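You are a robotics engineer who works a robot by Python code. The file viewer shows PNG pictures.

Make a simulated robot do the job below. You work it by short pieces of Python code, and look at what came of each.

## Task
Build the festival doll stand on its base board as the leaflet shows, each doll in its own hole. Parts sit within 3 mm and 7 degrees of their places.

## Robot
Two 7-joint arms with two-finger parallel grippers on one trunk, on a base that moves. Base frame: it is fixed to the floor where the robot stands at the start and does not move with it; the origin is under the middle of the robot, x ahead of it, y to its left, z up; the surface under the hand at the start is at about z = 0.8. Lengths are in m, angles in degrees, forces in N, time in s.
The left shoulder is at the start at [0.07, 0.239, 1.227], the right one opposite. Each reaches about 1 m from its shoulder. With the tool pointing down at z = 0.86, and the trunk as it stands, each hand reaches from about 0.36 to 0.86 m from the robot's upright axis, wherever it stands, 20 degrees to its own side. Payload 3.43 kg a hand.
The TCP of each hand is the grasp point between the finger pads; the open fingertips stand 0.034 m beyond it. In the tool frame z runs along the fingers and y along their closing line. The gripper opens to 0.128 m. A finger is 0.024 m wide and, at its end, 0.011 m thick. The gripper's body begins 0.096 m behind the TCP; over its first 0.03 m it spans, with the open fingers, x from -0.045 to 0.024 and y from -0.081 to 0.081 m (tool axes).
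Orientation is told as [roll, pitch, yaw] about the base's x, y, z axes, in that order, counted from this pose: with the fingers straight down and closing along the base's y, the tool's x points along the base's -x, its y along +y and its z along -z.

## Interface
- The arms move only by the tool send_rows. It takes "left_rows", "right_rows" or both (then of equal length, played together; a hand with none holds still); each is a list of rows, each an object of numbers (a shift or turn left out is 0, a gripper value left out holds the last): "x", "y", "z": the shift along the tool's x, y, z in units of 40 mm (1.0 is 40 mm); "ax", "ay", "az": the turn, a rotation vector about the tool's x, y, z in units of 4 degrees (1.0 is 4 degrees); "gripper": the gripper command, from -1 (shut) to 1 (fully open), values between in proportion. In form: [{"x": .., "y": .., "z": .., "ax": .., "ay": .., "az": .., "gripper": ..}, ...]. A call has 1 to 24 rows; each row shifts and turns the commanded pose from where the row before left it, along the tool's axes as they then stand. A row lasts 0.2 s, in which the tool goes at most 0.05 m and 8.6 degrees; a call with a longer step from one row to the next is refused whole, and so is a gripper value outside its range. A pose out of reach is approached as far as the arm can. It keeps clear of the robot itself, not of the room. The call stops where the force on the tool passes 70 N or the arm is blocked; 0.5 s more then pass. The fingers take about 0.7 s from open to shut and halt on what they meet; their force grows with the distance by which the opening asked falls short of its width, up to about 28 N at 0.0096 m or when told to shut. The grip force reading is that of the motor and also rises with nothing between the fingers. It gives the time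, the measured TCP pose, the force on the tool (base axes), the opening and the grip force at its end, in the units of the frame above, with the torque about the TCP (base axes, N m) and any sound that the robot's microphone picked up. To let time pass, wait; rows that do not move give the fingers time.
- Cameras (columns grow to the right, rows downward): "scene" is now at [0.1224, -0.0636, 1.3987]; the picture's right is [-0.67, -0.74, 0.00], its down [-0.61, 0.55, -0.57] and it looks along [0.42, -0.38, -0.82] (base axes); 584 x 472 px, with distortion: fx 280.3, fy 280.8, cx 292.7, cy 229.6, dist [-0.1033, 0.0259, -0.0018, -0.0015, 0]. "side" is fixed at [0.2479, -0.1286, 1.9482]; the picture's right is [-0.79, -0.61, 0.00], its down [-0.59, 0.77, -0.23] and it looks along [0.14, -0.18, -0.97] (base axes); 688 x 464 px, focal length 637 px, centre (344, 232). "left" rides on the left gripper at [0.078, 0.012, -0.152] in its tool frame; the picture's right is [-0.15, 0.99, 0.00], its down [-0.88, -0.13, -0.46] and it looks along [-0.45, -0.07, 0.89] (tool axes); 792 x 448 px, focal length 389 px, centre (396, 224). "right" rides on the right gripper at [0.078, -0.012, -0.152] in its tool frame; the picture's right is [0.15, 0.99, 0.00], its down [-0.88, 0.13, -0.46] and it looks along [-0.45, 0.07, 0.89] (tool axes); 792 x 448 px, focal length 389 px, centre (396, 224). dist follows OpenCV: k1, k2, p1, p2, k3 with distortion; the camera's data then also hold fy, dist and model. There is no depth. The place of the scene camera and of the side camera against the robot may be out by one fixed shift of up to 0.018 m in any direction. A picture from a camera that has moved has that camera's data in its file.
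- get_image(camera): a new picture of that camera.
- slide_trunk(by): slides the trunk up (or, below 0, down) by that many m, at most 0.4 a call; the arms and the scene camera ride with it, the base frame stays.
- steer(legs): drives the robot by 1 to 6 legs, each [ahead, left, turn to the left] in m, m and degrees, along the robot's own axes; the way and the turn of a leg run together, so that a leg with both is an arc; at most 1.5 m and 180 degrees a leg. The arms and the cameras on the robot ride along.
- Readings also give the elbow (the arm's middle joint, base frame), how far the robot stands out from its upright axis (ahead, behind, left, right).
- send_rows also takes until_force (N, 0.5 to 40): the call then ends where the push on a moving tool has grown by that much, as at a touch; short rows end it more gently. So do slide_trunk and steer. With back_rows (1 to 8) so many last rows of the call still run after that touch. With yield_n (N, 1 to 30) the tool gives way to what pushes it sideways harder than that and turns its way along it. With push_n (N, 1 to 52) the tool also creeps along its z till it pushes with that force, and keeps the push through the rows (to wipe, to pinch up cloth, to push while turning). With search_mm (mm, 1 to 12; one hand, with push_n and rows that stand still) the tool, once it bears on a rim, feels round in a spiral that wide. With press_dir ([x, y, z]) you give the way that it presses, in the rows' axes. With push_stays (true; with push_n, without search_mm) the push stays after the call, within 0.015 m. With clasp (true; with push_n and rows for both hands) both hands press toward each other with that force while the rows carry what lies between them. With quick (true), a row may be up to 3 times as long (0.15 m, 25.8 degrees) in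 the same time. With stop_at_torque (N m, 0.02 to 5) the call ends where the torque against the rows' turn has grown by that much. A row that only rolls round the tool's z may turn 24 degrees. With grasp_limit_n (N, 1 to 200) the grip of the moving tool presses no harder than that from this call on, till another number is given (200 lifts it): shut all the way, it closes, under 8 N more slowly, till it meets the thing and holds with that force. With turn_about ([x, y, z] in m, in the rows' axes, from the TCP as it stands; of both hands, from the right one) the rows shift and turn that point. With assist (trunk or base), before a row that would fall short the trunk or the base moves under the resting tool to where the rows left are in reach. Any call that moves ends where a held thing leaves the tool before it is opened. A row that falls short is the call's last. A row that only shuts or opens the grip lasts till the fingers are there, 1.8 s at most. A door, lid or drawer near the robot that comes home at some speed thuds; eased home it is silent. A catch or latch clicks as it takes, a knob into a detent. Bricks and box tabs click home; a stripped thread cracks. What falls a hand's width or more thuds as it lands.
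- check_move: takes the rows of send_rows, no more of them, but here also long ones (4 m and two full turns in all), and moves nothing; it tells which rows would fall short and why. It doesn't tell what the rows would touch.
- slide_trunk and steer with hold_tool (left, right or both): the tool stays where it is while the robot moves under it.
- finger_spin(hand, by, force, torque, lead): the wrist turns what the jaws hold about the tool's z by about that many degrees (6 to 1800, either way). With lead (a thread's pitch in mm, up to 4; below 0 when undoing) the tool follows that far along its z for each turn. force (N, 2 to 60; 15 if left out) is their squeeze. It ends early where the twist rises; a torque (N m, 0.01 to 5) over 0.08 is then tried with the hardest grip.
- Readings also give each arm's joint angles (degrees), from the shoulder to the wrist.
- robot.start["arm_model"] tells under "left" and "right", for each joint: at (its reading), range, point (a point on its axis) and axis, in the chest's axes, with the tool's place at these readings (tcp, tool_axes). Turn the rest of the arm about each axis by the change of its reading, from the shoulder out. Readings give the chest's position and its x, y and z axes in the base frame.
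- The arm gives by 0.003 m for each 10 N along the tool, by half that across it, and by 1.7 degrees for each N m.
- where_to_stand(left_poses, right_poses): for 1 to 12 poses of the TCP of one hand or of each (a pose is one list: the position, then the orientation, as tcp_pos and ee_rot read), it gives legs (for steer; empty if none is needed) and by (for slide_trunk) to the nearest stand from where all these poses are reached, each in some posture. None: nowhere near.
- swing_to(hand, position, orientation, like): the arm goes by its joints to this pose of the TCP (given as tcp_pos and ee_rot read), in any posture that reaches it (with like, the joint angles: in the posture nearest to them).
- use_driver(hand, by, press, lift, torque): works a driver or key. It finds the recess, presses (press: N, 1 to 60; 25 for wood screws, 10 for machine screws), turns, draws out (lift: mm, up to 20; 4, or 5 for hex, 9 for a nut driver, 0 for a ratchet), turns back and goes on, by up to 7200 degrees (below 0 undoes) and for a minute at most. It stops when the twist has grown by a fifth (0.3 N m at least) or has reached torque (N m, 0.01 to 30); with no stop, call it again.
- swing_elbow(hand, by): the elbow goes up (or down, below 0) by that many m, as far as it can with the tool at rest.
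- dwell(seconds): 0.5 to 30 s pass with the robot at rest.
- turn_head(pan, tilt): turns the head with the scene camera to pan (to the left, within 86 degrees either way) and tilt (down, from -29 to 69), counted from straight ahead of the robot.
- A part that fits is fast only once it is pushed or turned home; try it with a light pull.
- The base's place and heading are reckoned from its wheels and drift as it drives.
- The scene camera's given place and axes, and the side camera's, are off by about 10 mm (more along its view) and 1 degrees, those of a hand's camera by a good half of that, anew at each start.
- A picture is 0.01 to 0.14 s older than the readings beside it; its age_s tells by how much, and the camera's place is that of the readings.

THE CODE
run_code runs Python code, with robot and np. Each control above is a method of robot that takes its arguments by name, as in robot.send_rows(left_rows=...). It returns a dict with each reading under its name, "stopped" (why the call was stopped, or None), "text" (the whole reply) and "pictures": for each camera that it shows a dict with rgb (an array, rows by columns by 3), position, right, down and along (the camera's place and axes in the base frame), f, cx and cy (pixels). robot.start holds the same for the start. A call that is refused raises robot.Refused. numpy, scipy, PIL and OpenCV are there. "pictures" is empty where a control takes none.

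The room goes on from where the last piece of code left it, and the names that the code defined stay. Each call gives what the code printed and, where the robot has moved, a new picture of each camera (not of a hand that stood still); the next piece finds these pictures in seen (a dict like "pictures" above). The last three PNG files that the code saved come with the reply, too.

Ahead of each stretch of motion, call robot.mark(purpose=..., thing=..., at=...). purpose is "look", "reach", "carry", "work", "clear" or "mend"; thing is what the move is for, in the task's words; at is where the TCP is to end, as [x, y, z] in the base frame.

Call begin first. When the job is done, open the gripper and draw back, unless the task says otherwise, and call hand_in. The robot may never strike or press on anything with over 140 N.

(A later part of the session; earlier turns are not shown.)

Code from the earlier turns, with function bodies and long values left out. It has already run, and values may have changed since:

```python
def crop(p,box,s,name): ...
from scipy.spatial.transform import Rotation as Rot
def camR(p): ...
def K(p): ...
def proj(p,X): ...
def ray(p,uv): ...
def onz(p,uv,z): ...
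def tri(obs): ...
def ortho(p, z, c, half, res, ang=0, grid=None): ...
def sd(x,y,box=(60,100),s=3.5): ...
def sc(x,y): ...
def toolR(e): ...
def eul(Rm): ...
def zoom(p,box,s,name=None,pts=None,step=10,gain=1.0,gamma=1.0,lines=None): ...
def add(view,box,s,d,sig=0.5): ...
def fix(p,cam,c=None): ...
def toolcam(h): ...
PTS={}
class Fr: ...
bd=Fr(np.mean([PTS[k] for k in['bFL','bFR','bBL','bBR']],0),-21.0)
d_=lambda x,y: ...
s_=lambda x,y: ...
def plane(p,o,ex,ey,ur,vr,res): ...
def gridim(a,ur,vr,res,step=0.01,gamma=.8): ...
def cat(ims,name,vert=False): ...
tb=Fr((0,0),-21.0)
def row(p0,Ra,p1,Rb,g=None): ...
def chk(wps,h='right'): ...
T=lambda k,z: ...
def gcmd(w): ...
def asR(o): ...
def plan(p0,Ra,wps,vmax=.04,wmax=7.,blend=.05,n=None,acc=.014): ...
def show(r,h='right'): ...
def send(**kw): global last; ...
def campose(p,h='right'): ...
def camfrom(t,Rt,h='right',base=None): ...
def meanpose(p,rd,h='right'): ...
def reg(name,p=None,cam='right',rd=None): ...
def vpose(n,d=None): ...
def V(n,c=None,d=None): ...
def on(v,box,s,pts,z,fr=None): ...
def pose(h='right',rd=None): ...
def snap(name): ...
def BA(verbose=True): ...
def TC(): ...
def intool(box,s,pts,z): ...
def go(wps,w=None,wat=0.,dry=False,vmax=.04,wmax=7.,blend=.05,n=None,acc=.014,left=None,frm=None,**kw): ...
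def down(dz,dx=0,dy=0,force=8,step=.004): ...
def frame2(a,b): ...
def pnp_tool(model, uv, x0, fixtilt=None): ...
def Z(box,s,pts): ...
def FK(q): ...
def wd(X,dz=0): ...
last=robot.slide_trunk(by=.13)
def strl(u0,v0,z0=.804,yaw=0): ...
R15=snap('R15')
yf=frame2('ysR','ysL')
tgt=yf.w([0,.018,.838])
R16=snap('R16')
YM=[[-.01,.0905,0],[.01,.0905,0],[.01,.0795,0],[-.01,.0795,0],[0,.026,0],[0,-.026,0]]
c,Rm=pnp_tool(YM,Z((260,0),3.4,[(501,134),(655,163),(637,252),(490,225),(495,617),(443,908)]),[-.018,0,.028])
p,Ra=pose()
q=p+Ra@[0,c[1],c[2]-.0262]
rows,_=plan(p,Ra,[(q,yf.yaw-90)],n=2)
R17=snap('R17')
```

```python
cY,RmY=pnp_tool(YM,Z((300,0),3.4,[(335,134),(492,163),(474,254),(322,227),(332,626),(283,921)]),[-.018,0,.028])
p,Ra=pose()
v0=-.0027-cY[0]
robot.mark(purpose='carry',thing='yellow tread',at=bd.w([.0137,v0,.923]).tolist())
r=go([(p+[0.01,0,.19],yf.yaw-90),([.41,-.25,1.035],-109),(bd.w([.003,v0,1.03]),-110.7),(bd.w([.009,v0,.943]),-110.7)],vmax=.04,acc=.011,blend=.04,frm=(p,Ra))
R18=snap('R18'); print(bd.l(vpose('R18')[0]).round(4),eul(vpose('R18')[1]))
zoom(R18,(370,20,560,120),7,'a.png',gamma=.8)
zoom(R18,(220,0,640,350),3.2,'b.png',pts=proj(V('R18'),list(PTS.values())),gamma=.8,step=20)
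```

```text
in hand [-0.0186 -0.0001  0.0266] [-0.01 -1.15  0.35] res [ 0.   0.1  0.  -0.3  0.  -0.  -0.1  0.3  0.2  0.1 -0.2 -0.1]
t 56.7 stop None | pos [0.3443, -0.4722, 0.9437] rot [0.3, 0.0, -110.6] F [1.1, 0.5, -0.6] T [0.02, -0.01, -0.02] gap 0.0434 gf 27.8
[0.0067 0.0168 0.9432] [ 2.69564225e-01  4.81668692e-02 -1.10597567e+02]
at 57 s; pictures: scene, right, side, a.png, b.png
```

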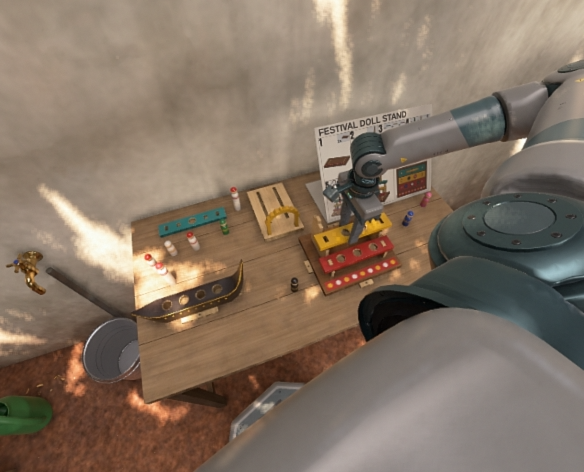

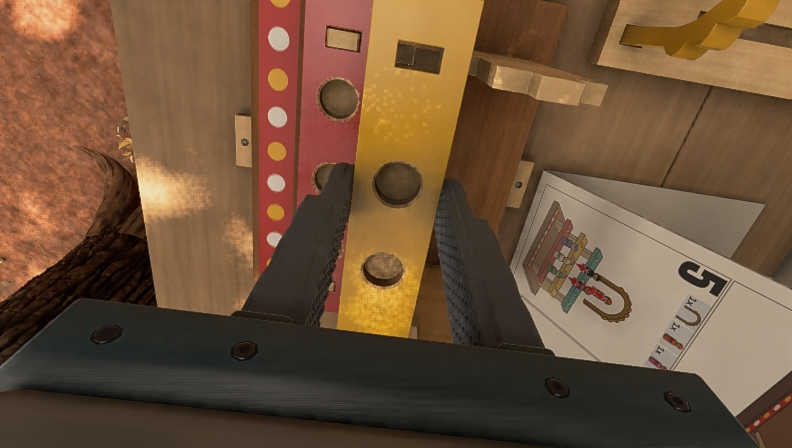

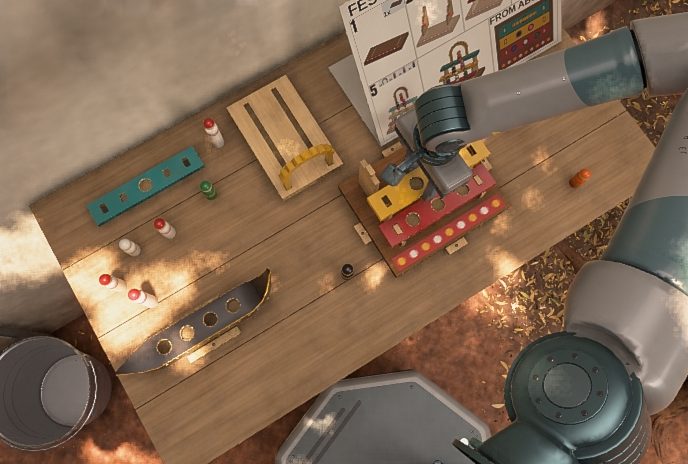

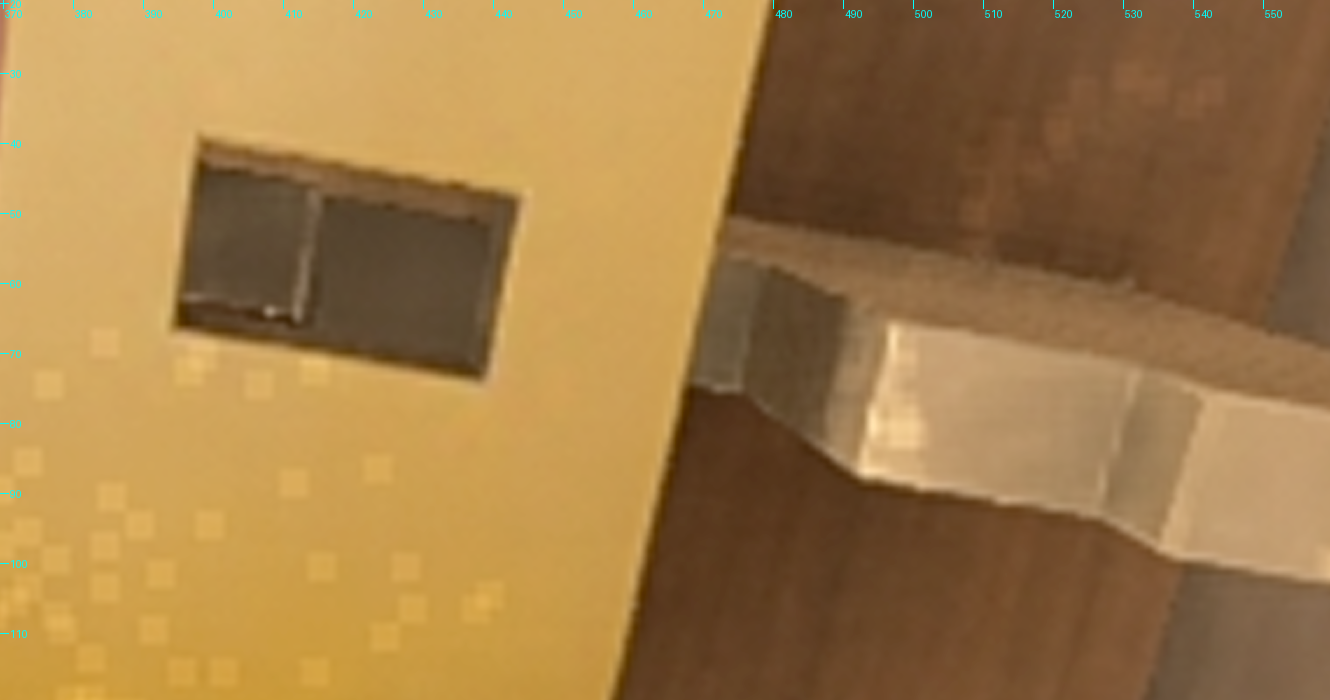

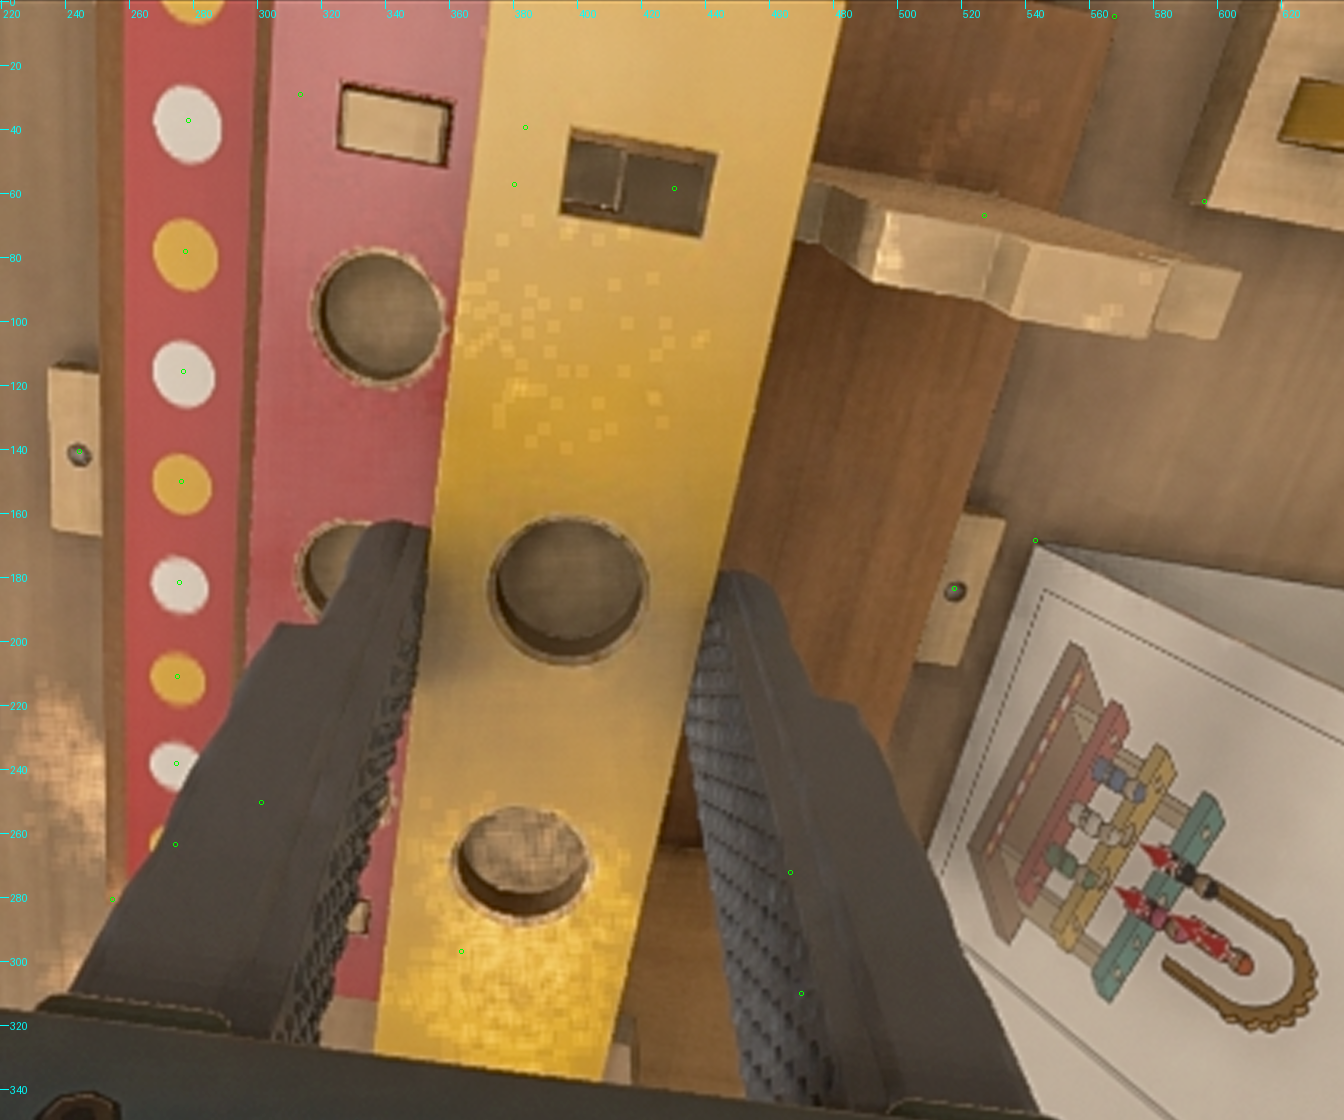

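```python
add('R18',(220,0),3.2,dict(d2=(187,124),d3=(185,255),d4=(183,374),d5=(181,484),d6=(179,585),d7=(177,678),scF=(79,455),scB=(955,591),leafL=(1037,545),rFR=(1207,206),BLt3=(1089,285),HrL=(380,318),BLt1=(392,126)),.5)
add('R15',(0,0),1,dict(d2=(323.4,65),d3=(320.4,113),d4=(317.6,156.4),scF=(276,184),scB=(599.6,232),HrL=(404.2,144)),.8)
add('R15',(370,30),7,dict(BLt1=(312,292)),.5)
BA(False)
t,Rt=vpose('R18'); print(bd.l(t),eul(Rt))
for k in ['BLt1','BLt2','HrL','d5']: print(k,bd.l(PTS[k]).round(4))
print('slot',intool((370,20),7,[(198,134),(524,195),(487,382),(172,327)],.0266).round(4))
print('tab front',intool((370,20),7,[(322,198),(305,322)],.045).round(4))
print('tab2 in tool',Rt.T@(PTS['BLt2']-t))
print('tab3',on('R18',(220,0),3.2,[(1028,239),(1169,262),(1147,339),(1011,319)],.938,bd).round(4))
```

```text
[0.00678585 0.01719847 0.94249567] [ 2.45051538e-01  4.16012080e-02 -1.10568573e+02]
BLt1 [-0.0339  0.0819  0.8558]
BLt2 [0.0132 0.0823 0.8998]
HrL [-0.033   0.0493  0.8558]
d5 [-0.0801 -0.0033  0.8155]
slot [[ 0.0722 -0.0097  0.0266]
 [ 0.0719  0.0103  0.0266]
 [ 0.0611  0.0102  0.0266]
 [ 0.0613 -0.0097  0.0266]]
tab front [[ 0.0689 -0.0009  0.045 ]
 [ 0.0612 -0.0007  0.045 ]]
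tab2 in tool [0.06504662 0.00672816 0.04280428]
tab3 [[0.0526 0.0867 0.938 ]
 [0.0702 0.0869 0.938 ]
 [0.0709 0.0779 0.938 ]
 [0.0535 0.0775 0.938 ]]
at 57 s; pictures: none, as the robot has not moved
```

```python
def seat(dx,dy,dz,force=6,rot=None,nl=2,dl=.001,frm=None):
    rows=[dict(x=dx/nl/.04,y=dy/nl/.04,z=dl/.04) for _ in range(nl)]
    if rot is not None:
        a=np.degrees(Rot.from_matrix(vpose(frm)[1].T@asR(rot)).as_rotvec())/4/nl
        for r_ in rows: r_.update(ax=float(a[0]),ay=float(a[1]),az=float(a[2]))
    rest=dz-nl*dl; n=int(np.ceil(rest/.004)); rows+=[dict(z=rest/n/.04) for _ in range(n)]
    return send(right_rows=rows,until_force=force)
r=seat(-.0013,.0066,.027,rot=[0.05,0,-110.55],frm='R18')
R19=snap('R19'); print(bd.l(vpose('R19')[0]).round(4),eul(vpose('R19')[1]))
zoom(R19,(370,20,560,120),7,'a.png',gamma=.8)
def scn(box=(300,190,420,300),name='b.png'): zoom(robot.get_image(camera='scene')['pictures']['scene'],box,8,name,gamma=.8)
scn()
```

```text
t 59.1 stop stopped in row 9 (right hand): the force on the tool changed by as much as was asked; the commanded pose now lies on the row's line, as far along as the tool got | pos [0.3503, -0.4765, 0.9237] rot [0.2, -0.1, -110.6] F [-0.1, -0.1, 0.3] T [-0.06, 0.04, 0.0] gap 0.0434 gf 28.0
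[0.0135 0.015  0.9232] [ 1.36370154e-01 -2.32579737e-02 -1.10589393e+02]
at 59 s; pictures: scene, right, side, a.png, b.png
```

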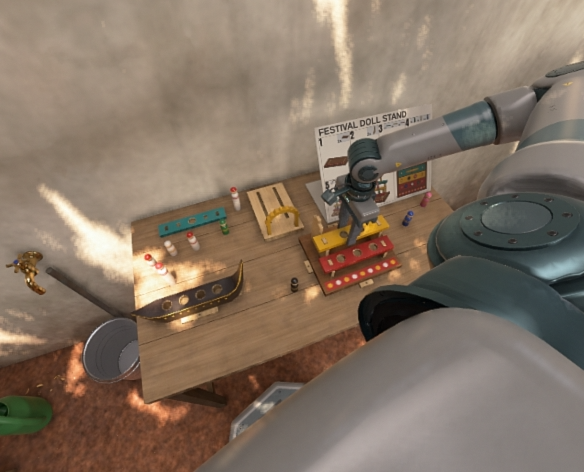

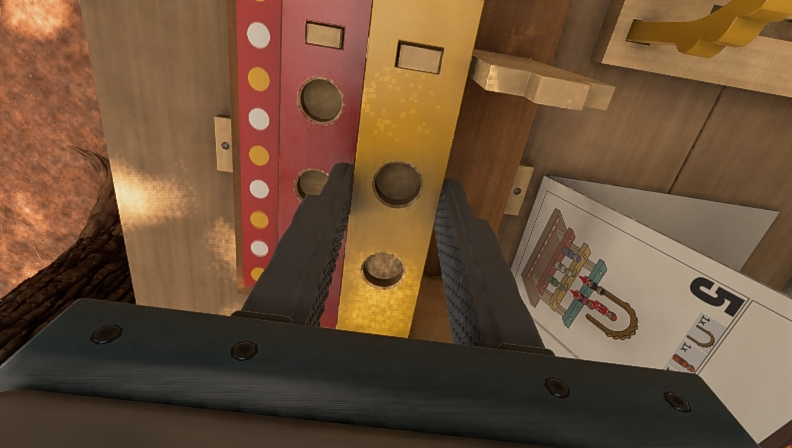

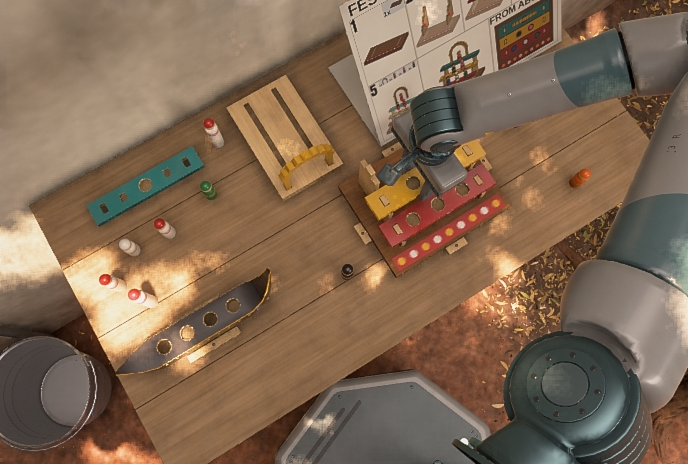

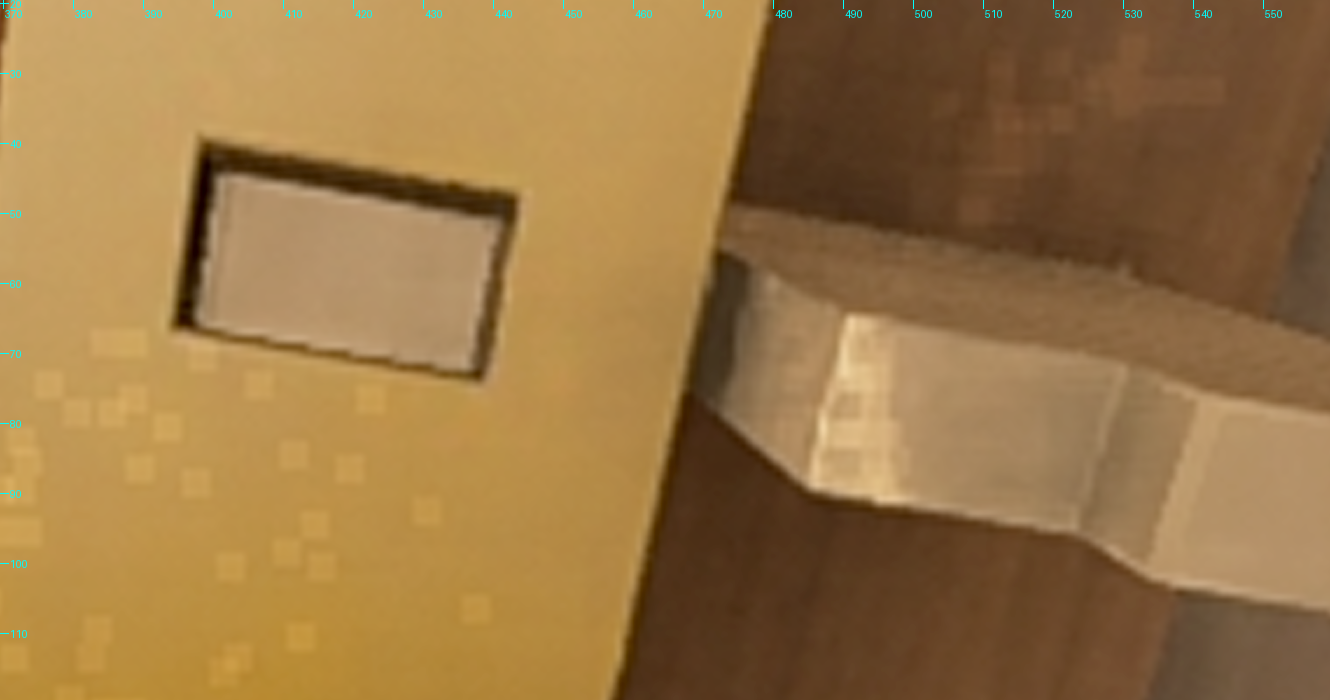

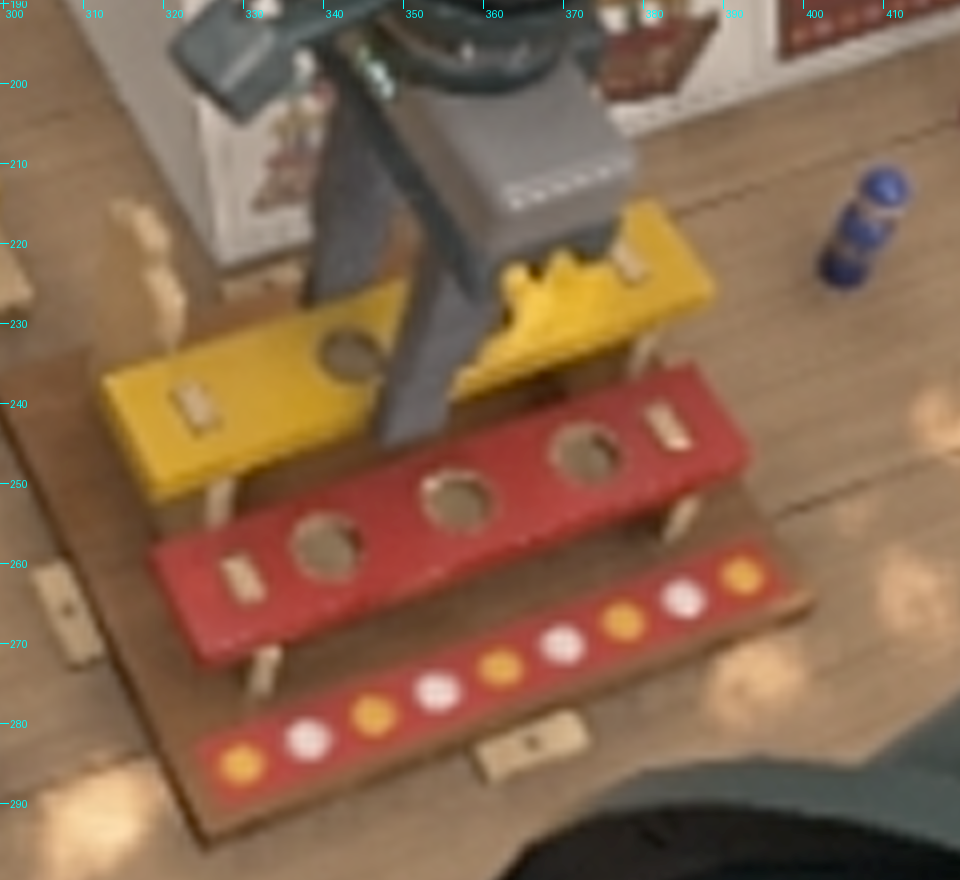

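```python
print('wall',tb.l(onz(V('L1'),[(330,213),(370,219),(480,241),(560,255),(240,199)],0)).round(3))
tf=frame2('tsR','tsL'); print(tb.l(tf.o))
robot.mark(purpose='clear',thing='yellow tread',at=(pose()[0]+[0,0,.1]).tolist())
r=send(right_rows=[dict(gripper=gcmd(.064))])
p,Ra=pose()
tgt=tf.w([-.001,.018,.84])
robot.mark(purpose='reach',thing='teal tread',at=tgt.tolist())
r=go([(p+[0,0,.11],-111),(tgt+[-.02,0,.18],tf.yaw-90),(tgt+[0,0,.09],tf.yaw-90),(tgt,tf.yaw-90)],vmax=.042,acc=.011,blend=.04,frm=(p,Ra))
R20=snap('R20'); print(tf.l(vpose('R20')[0]).round(4),eul(vpose('R20')[1]),last['right_joint angles'])
zoom(R20,(260,0,540,350),3.4,'a.png',pts=proj(V('R20'),list(PTS.values())),gamma=.8,step=20)
```

```text
wall [[0.866 0.356 0.   ]
 [0.859 0.498 0.   ]
 [0.861 0.908 0.   ]
 [0.855 1.219 0.   ]
 [0.879 0.044 0.   ]]
[ 0.7525 -0.1939  0.8112] -21.14 0.1698
[0.77205866 0.08863934 0.        ]
t 59.7 stop None | pos [0.3503, -0.4762, 0.9237] rot [0.2, -0.1, -110.6] F [-0.1, 0.8, -0.3] T [-0.03, -0.01, 0.01] gap 0.0643 gf 0.1
t 65.1 stop None | pos [0.7587, -0.1777, 0.8398] rot [0.0, 0.1, -111.2] F [-0.7, -0.3, 0.3] T [-0.01, -0.03, 0.04] gap 0.0643 gf 0.1
[8.000e-04 1.700e-02 8.399e-01] [-1.65377741e-02  1.60598305e-01 -1.11203168e+02] [65.4, 12.4, -83.4, 39.0, -106.3, 71.9, -41.1]
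at 65 s; pictures: scene, right, side, a.png
```

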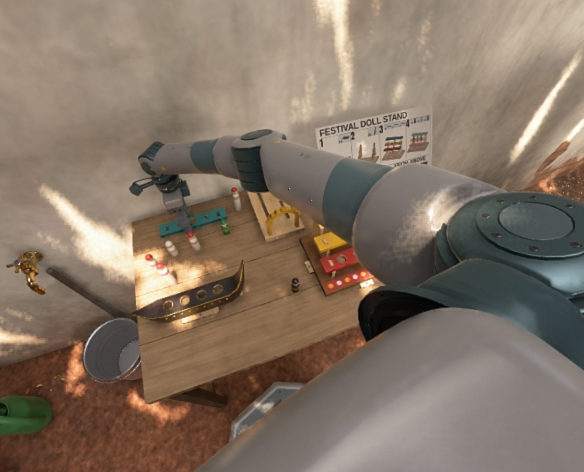

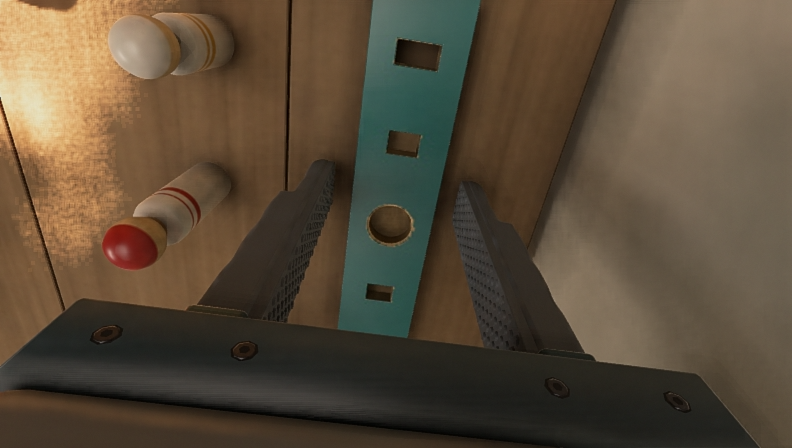

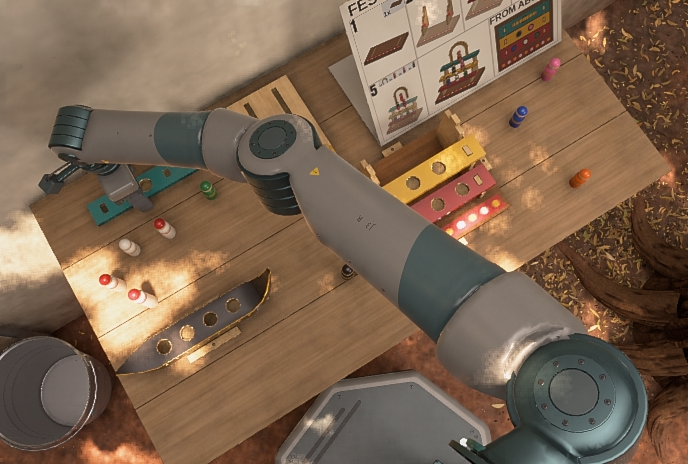

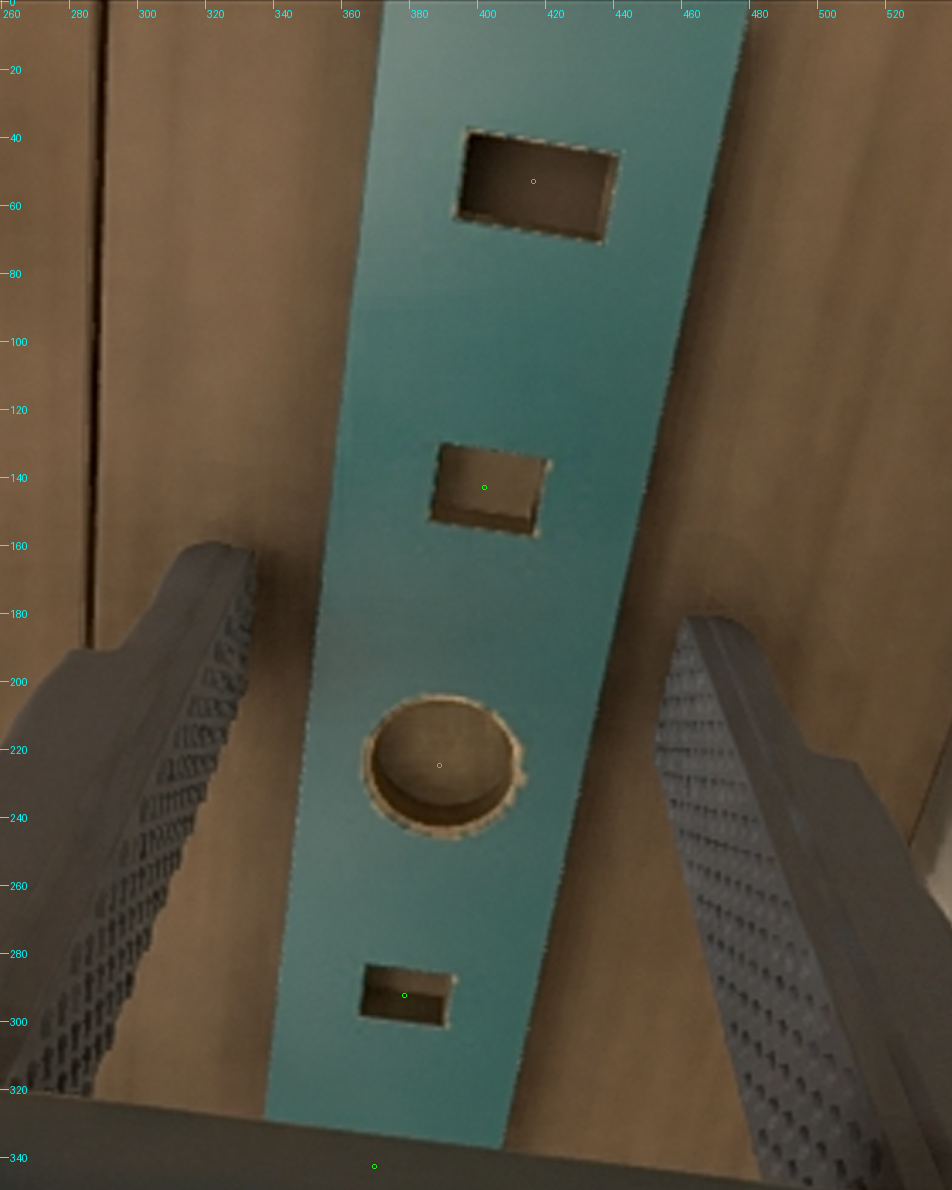

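```python
add('R20',(260,0),3.4,dict(tsL=(538,185),tqL=(490,490),thM=(443,766),tqR=(407,996)),.6)
add('R20',(0,0),1,dict(white=(139.5,46)),1.5)
TM=[[-.01,.0905,0],[.01,.0905,0],[.01,.0795,0],[-.01,.0795,0],[0,.045,0],[0,0,0],[0,-.045,0]]
c,Rm=pnp_tool(TM,Z((260,0),3.4,[(466,127),(622,152),(604,244),(454,217),(490,490),(443,766),(407,996)]),[-.018,0,.028])
dz=c[2]-.0266; print(dz)
r=send(right_rows=[dict(y=c[1]/2/.04,z=dz/2/.04)]*2+[dict(gripper=-1),dict(gripper=-1)])
R21=snap('R21'); print(tf.l(vpose('R21')[0]).round(4),eul(vpose('R21')[1]))
zoom(R21,(300,0,500,350),3.4,'a.png',gamma=.8,step=20)
```

```text
in hand [-0.0178 -0.      0.03  ] [-0.01 -0.62 -0.17] res [ 0.1 -0.2 -0.   0.   0.3 -0.2 -0.1  0.6 -0.5 -0.4  0.2  0.2 -0.  -0.1]
0.003433955999069302
t 66.5 stop None | pos [0.758, -0.1782, 0.8355] rot [-0.1, 0.1, -111.2] F [1.0, 0.6, 1.9] T [-0.23, 0.05, -0.01] gap 0.0432 gf 27.7
[-2.000e-04  1.630e-02  8.364e-01] [  -0.15728178    0.16675975 -111.1477519 ]
at 67 s; pictures: scene, right, side, a.png
```

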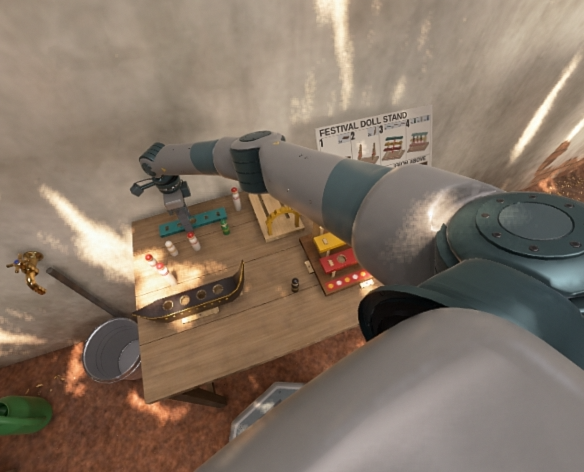

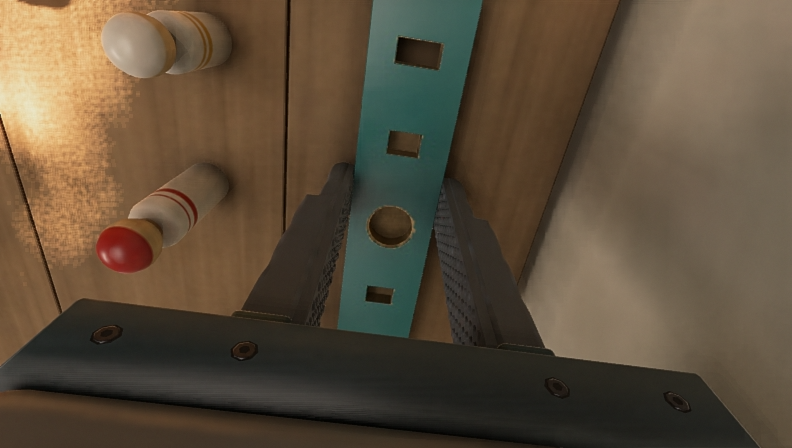

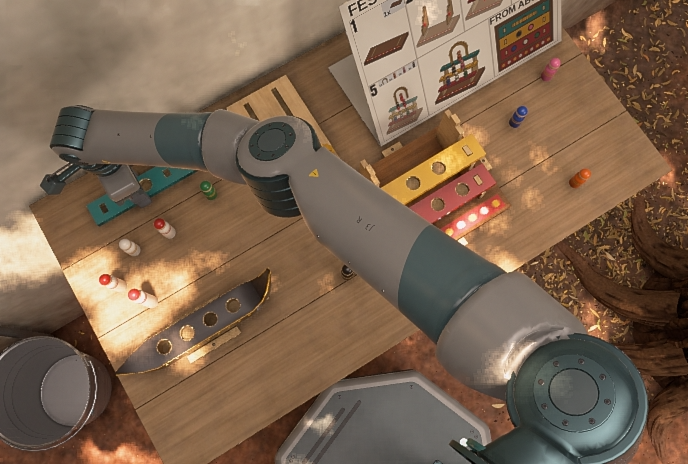

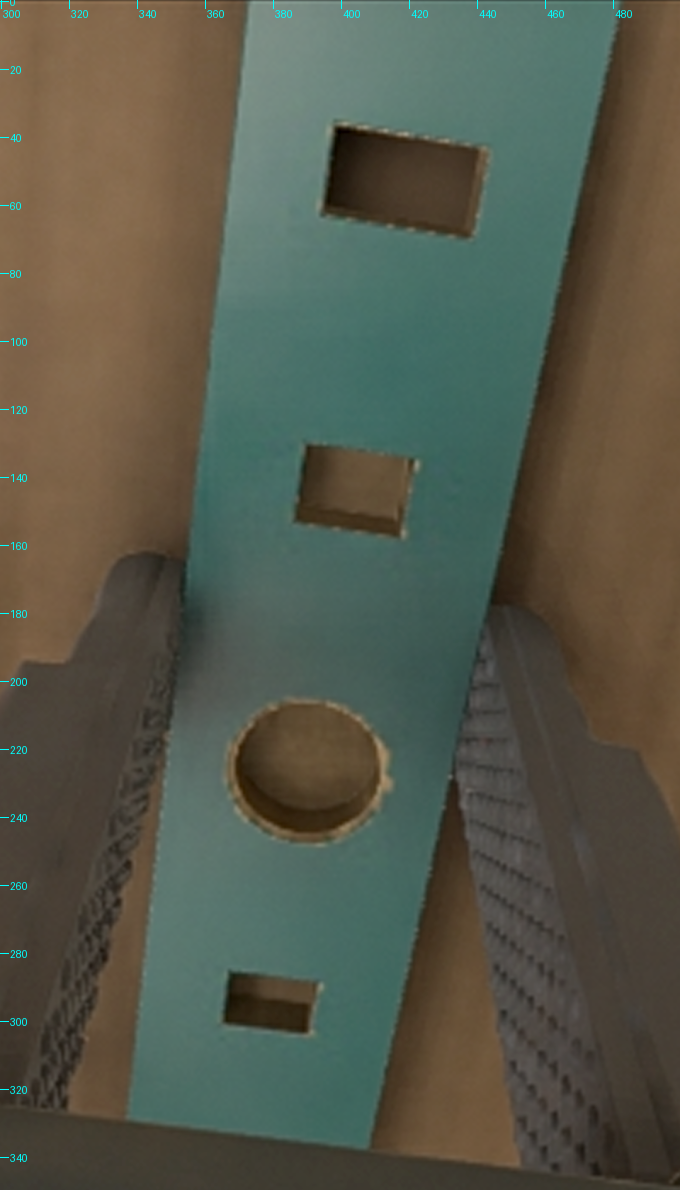

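```python
cT,RmT=pnp_tool(TM,Z((300,0),3.4,[(333,120),(490,146),(472,240),(320,213),(356,490),(308,771),(271,1003)]),[-.018,0,.028])
p,Ra=pose()
v0=-.0029-cT[0]
robot.mark(purpose='carry',thing='teal tread',at=bd.w([.061,v0,.963]).tolist())
r=go([(p+tb.R@[-.012,0,.17],tf.yaw-90),(bd.w([.11,.24,1.035]),-111),(bd.w([.061,v0,1.04]),-110.8),(bd.w([.061,v0,.983]),-110.8)],vmax=.04,acc=.011,blend=.04,frm=(p,Ra))
R22=snap('R22'); print(bd.l(vpose('R22')[0]).round(4),eul(vpose('R22')[1]))
zoom(R22,(370,15,560,115),7,'a.png',gamma=.8)
zoom(R22,(180,0,600,350),3.2,'b.png',pts=proj(V('R22'),list(PTS.values())),gamma=.8,step=20)
```

```text
in hand [-0.0169  0.0001  0.0271] [ 0.   -0.75 -0.12] res [-0.1 -0.   0.2  0.1  0.4 -0.2 -0.1  0.4 -0.5 -0.3  0.2  0.   0.  -0. ]
t 71.9 stop None | pos [0.3939, -0.4917, 0.9848] rot [0.1, 0.0, -111.2] F [0.8, -0.4, -0.2] T [0.06, 0.0, 0.02] gap 0.0432 gf 28.0
[0.0595 0.0159 0.9852] [ 3.11022476e-02 -1.61203309e-02 -1.11209169e+02]
at 72 s; pictures: scene, right, side, a.png, b.png
```

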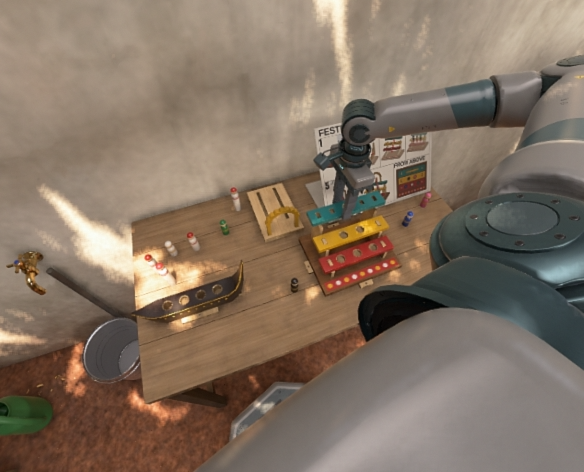

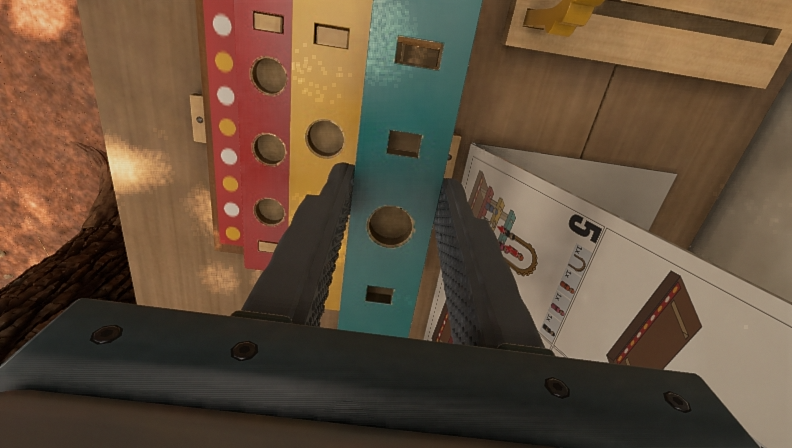

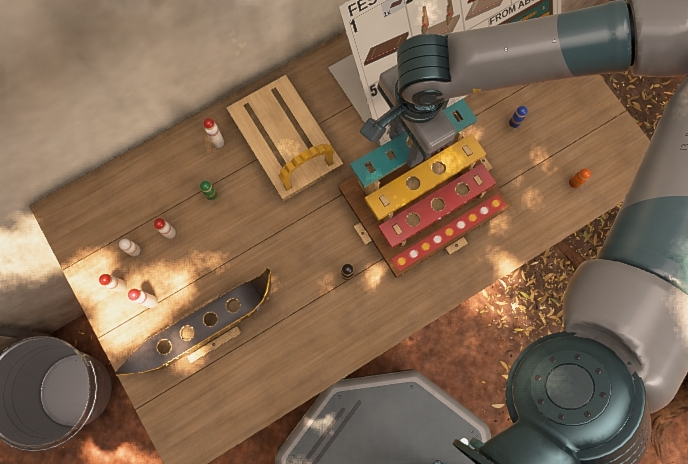

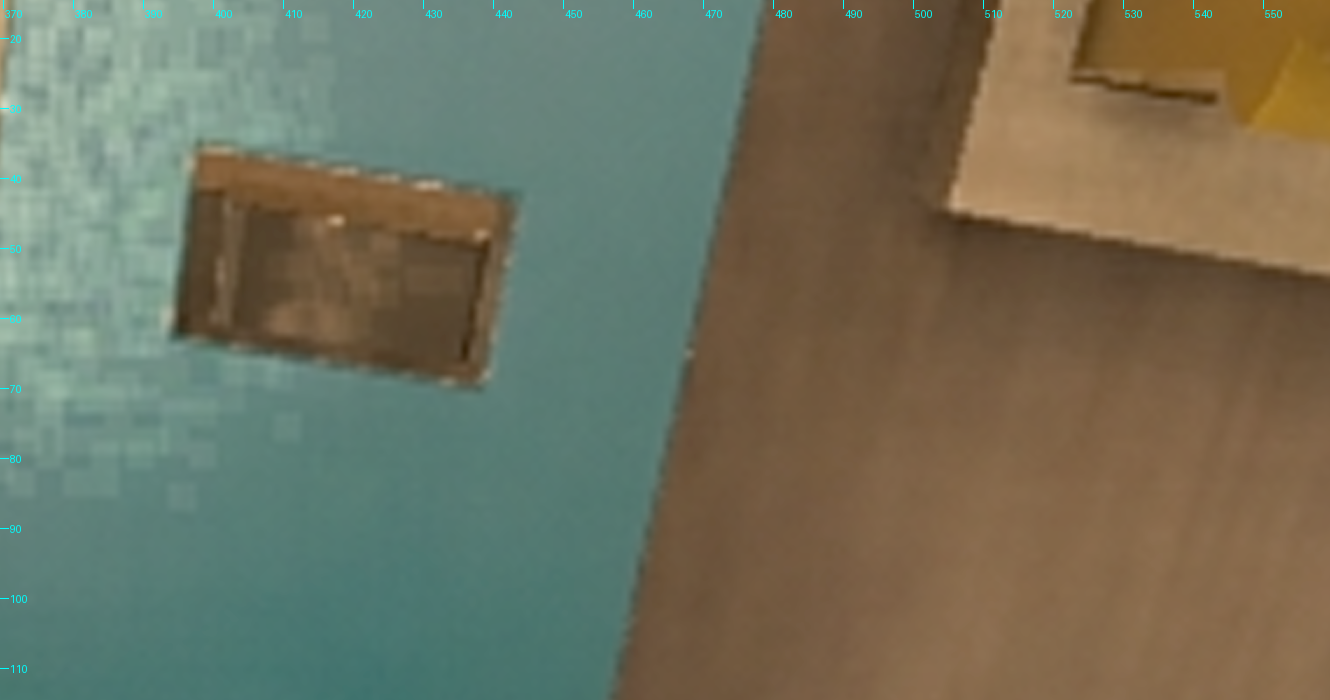

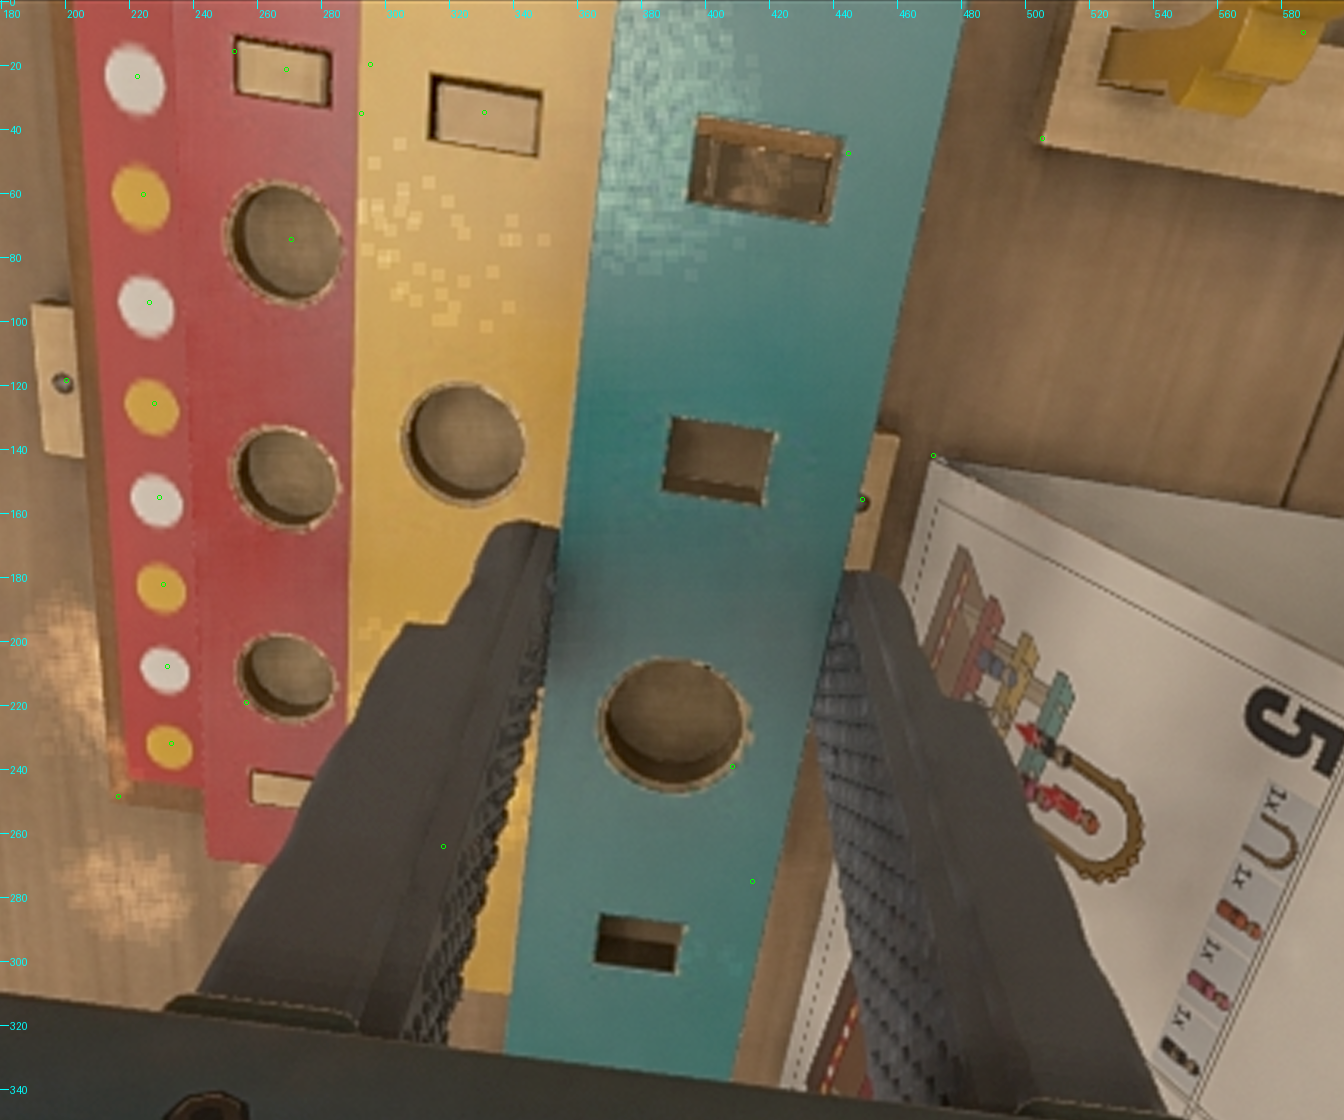

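```python
add('R22',(180,0),3.2,dict(d2=(134,79),d3=(140,198),d4=(146,306),d5=(151,407),d6=(156,500),d7=(160,588),d8=(164,670),d9=(169,746),scF=(62,383),leafL=(933,459),rFR=(1043,144),BLt1=(281,73),BLt2=(486,118),HrL=(283,243),HrM=(285,478),HrR=(286,677),HyL=(464,443)),.5)
add('R19',(0,0),1,dict(d2=(257.8,35.5),d3=(258.3,79),d4=(258.8,118.6),d5=(259.2,155.6),d6=(259.6,188.6),d7=(260,219.6),scF=(224.3,146),HyL=(397.2,183.8),HrL=(320.6,100)),.8)
BA(False)
t,Rt=vpose('R22'); print(bd.l(t),eul(Rt))
for k in ['BLt1','BLt2','HrL','HyL','d5']: print(k,bd.l(PTS[k]).round(4))
print('red holes',on('R22',(180,0),3.2,[(283,243),(285,478),(286,677),(281,73),(290,790)],.857,bd).round(4))
print('slot',intool((370,15),7,[(194,142),(520,194),(486,388),(170,335)],.0271).round(4))
print('tab',intool((370,15),7,[(243,207),(482,239),(228,325)],t[2]-.938).round(4))
```

```text
[0.05980558 0.01649194 0.98419293] [ 3.93945180e-02 -1.93840453e-02 -1.11139161e+02]
BLt1 [-0.034   0.0819  0.8573]
BLt2 [0.0136 0.0821 0.8986]
HrL [-0.0331  0.0497  0.8589]
HyL [0.0135 0.0242 0.8989]
d5 [-0.0803 -0.0033  0.8157]
red holes [[-0.0338  0.0492  0.857 ]
 [-0.0335 -0.0027  0.857 ]
 [-0.0334 -0.0547  0.857 ]
 [-0.0341  0.0817  0.857 ]
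 [-0.0325 -0.0881  0.857 ]]
slot [[ 0.0737 -0.0102  0.0271]
 [ 0.0739  0.0097  0.0271]
 [ 0.0628  0.0099  0.0271]
 [ 0.0629 -0.01    0.0271]]
tab [[ 0.0697 -0.0064  0.0462]
 [ 0.0702  0.0098  0.0462]
 [ 0.0623 -0.0063  0.0462]]
at 72 s; pictures: none, as the robot has not moved
```

```python
r=seat(-.0025,.0021,.029,rot=[0,0,-110.87],frm='R22',dl=.002)
R23=snap('R23'); print(bd.l(vpose('R23')[0]).round(4),eul(vpose('R23')[1]))
zoom(R23,(370,15,560,115),7,'a.png',gamma=.8)
scn((290,175,410,295))
```

```text
t 74.1 stop stopped in row 9 (right hand): the force on the tool changed by as much as was asked; the commanded pose now lies on the row's line, as far along as the tool got | pos [0.3957, -0.495, 0.9654] rot [-0.1, 0.0, -110.7] F [0.1, 0.5, 0.3] T [0.0, 0.04, -0.01] gap 0.0432 gf 28.0
[0.0625 0.0132 0.9652] [-1.11504330e-01  4.83596189e-02 -1.10697895e+02]
at 74 s; pictures: scene, right, side, a.png, b.png
```

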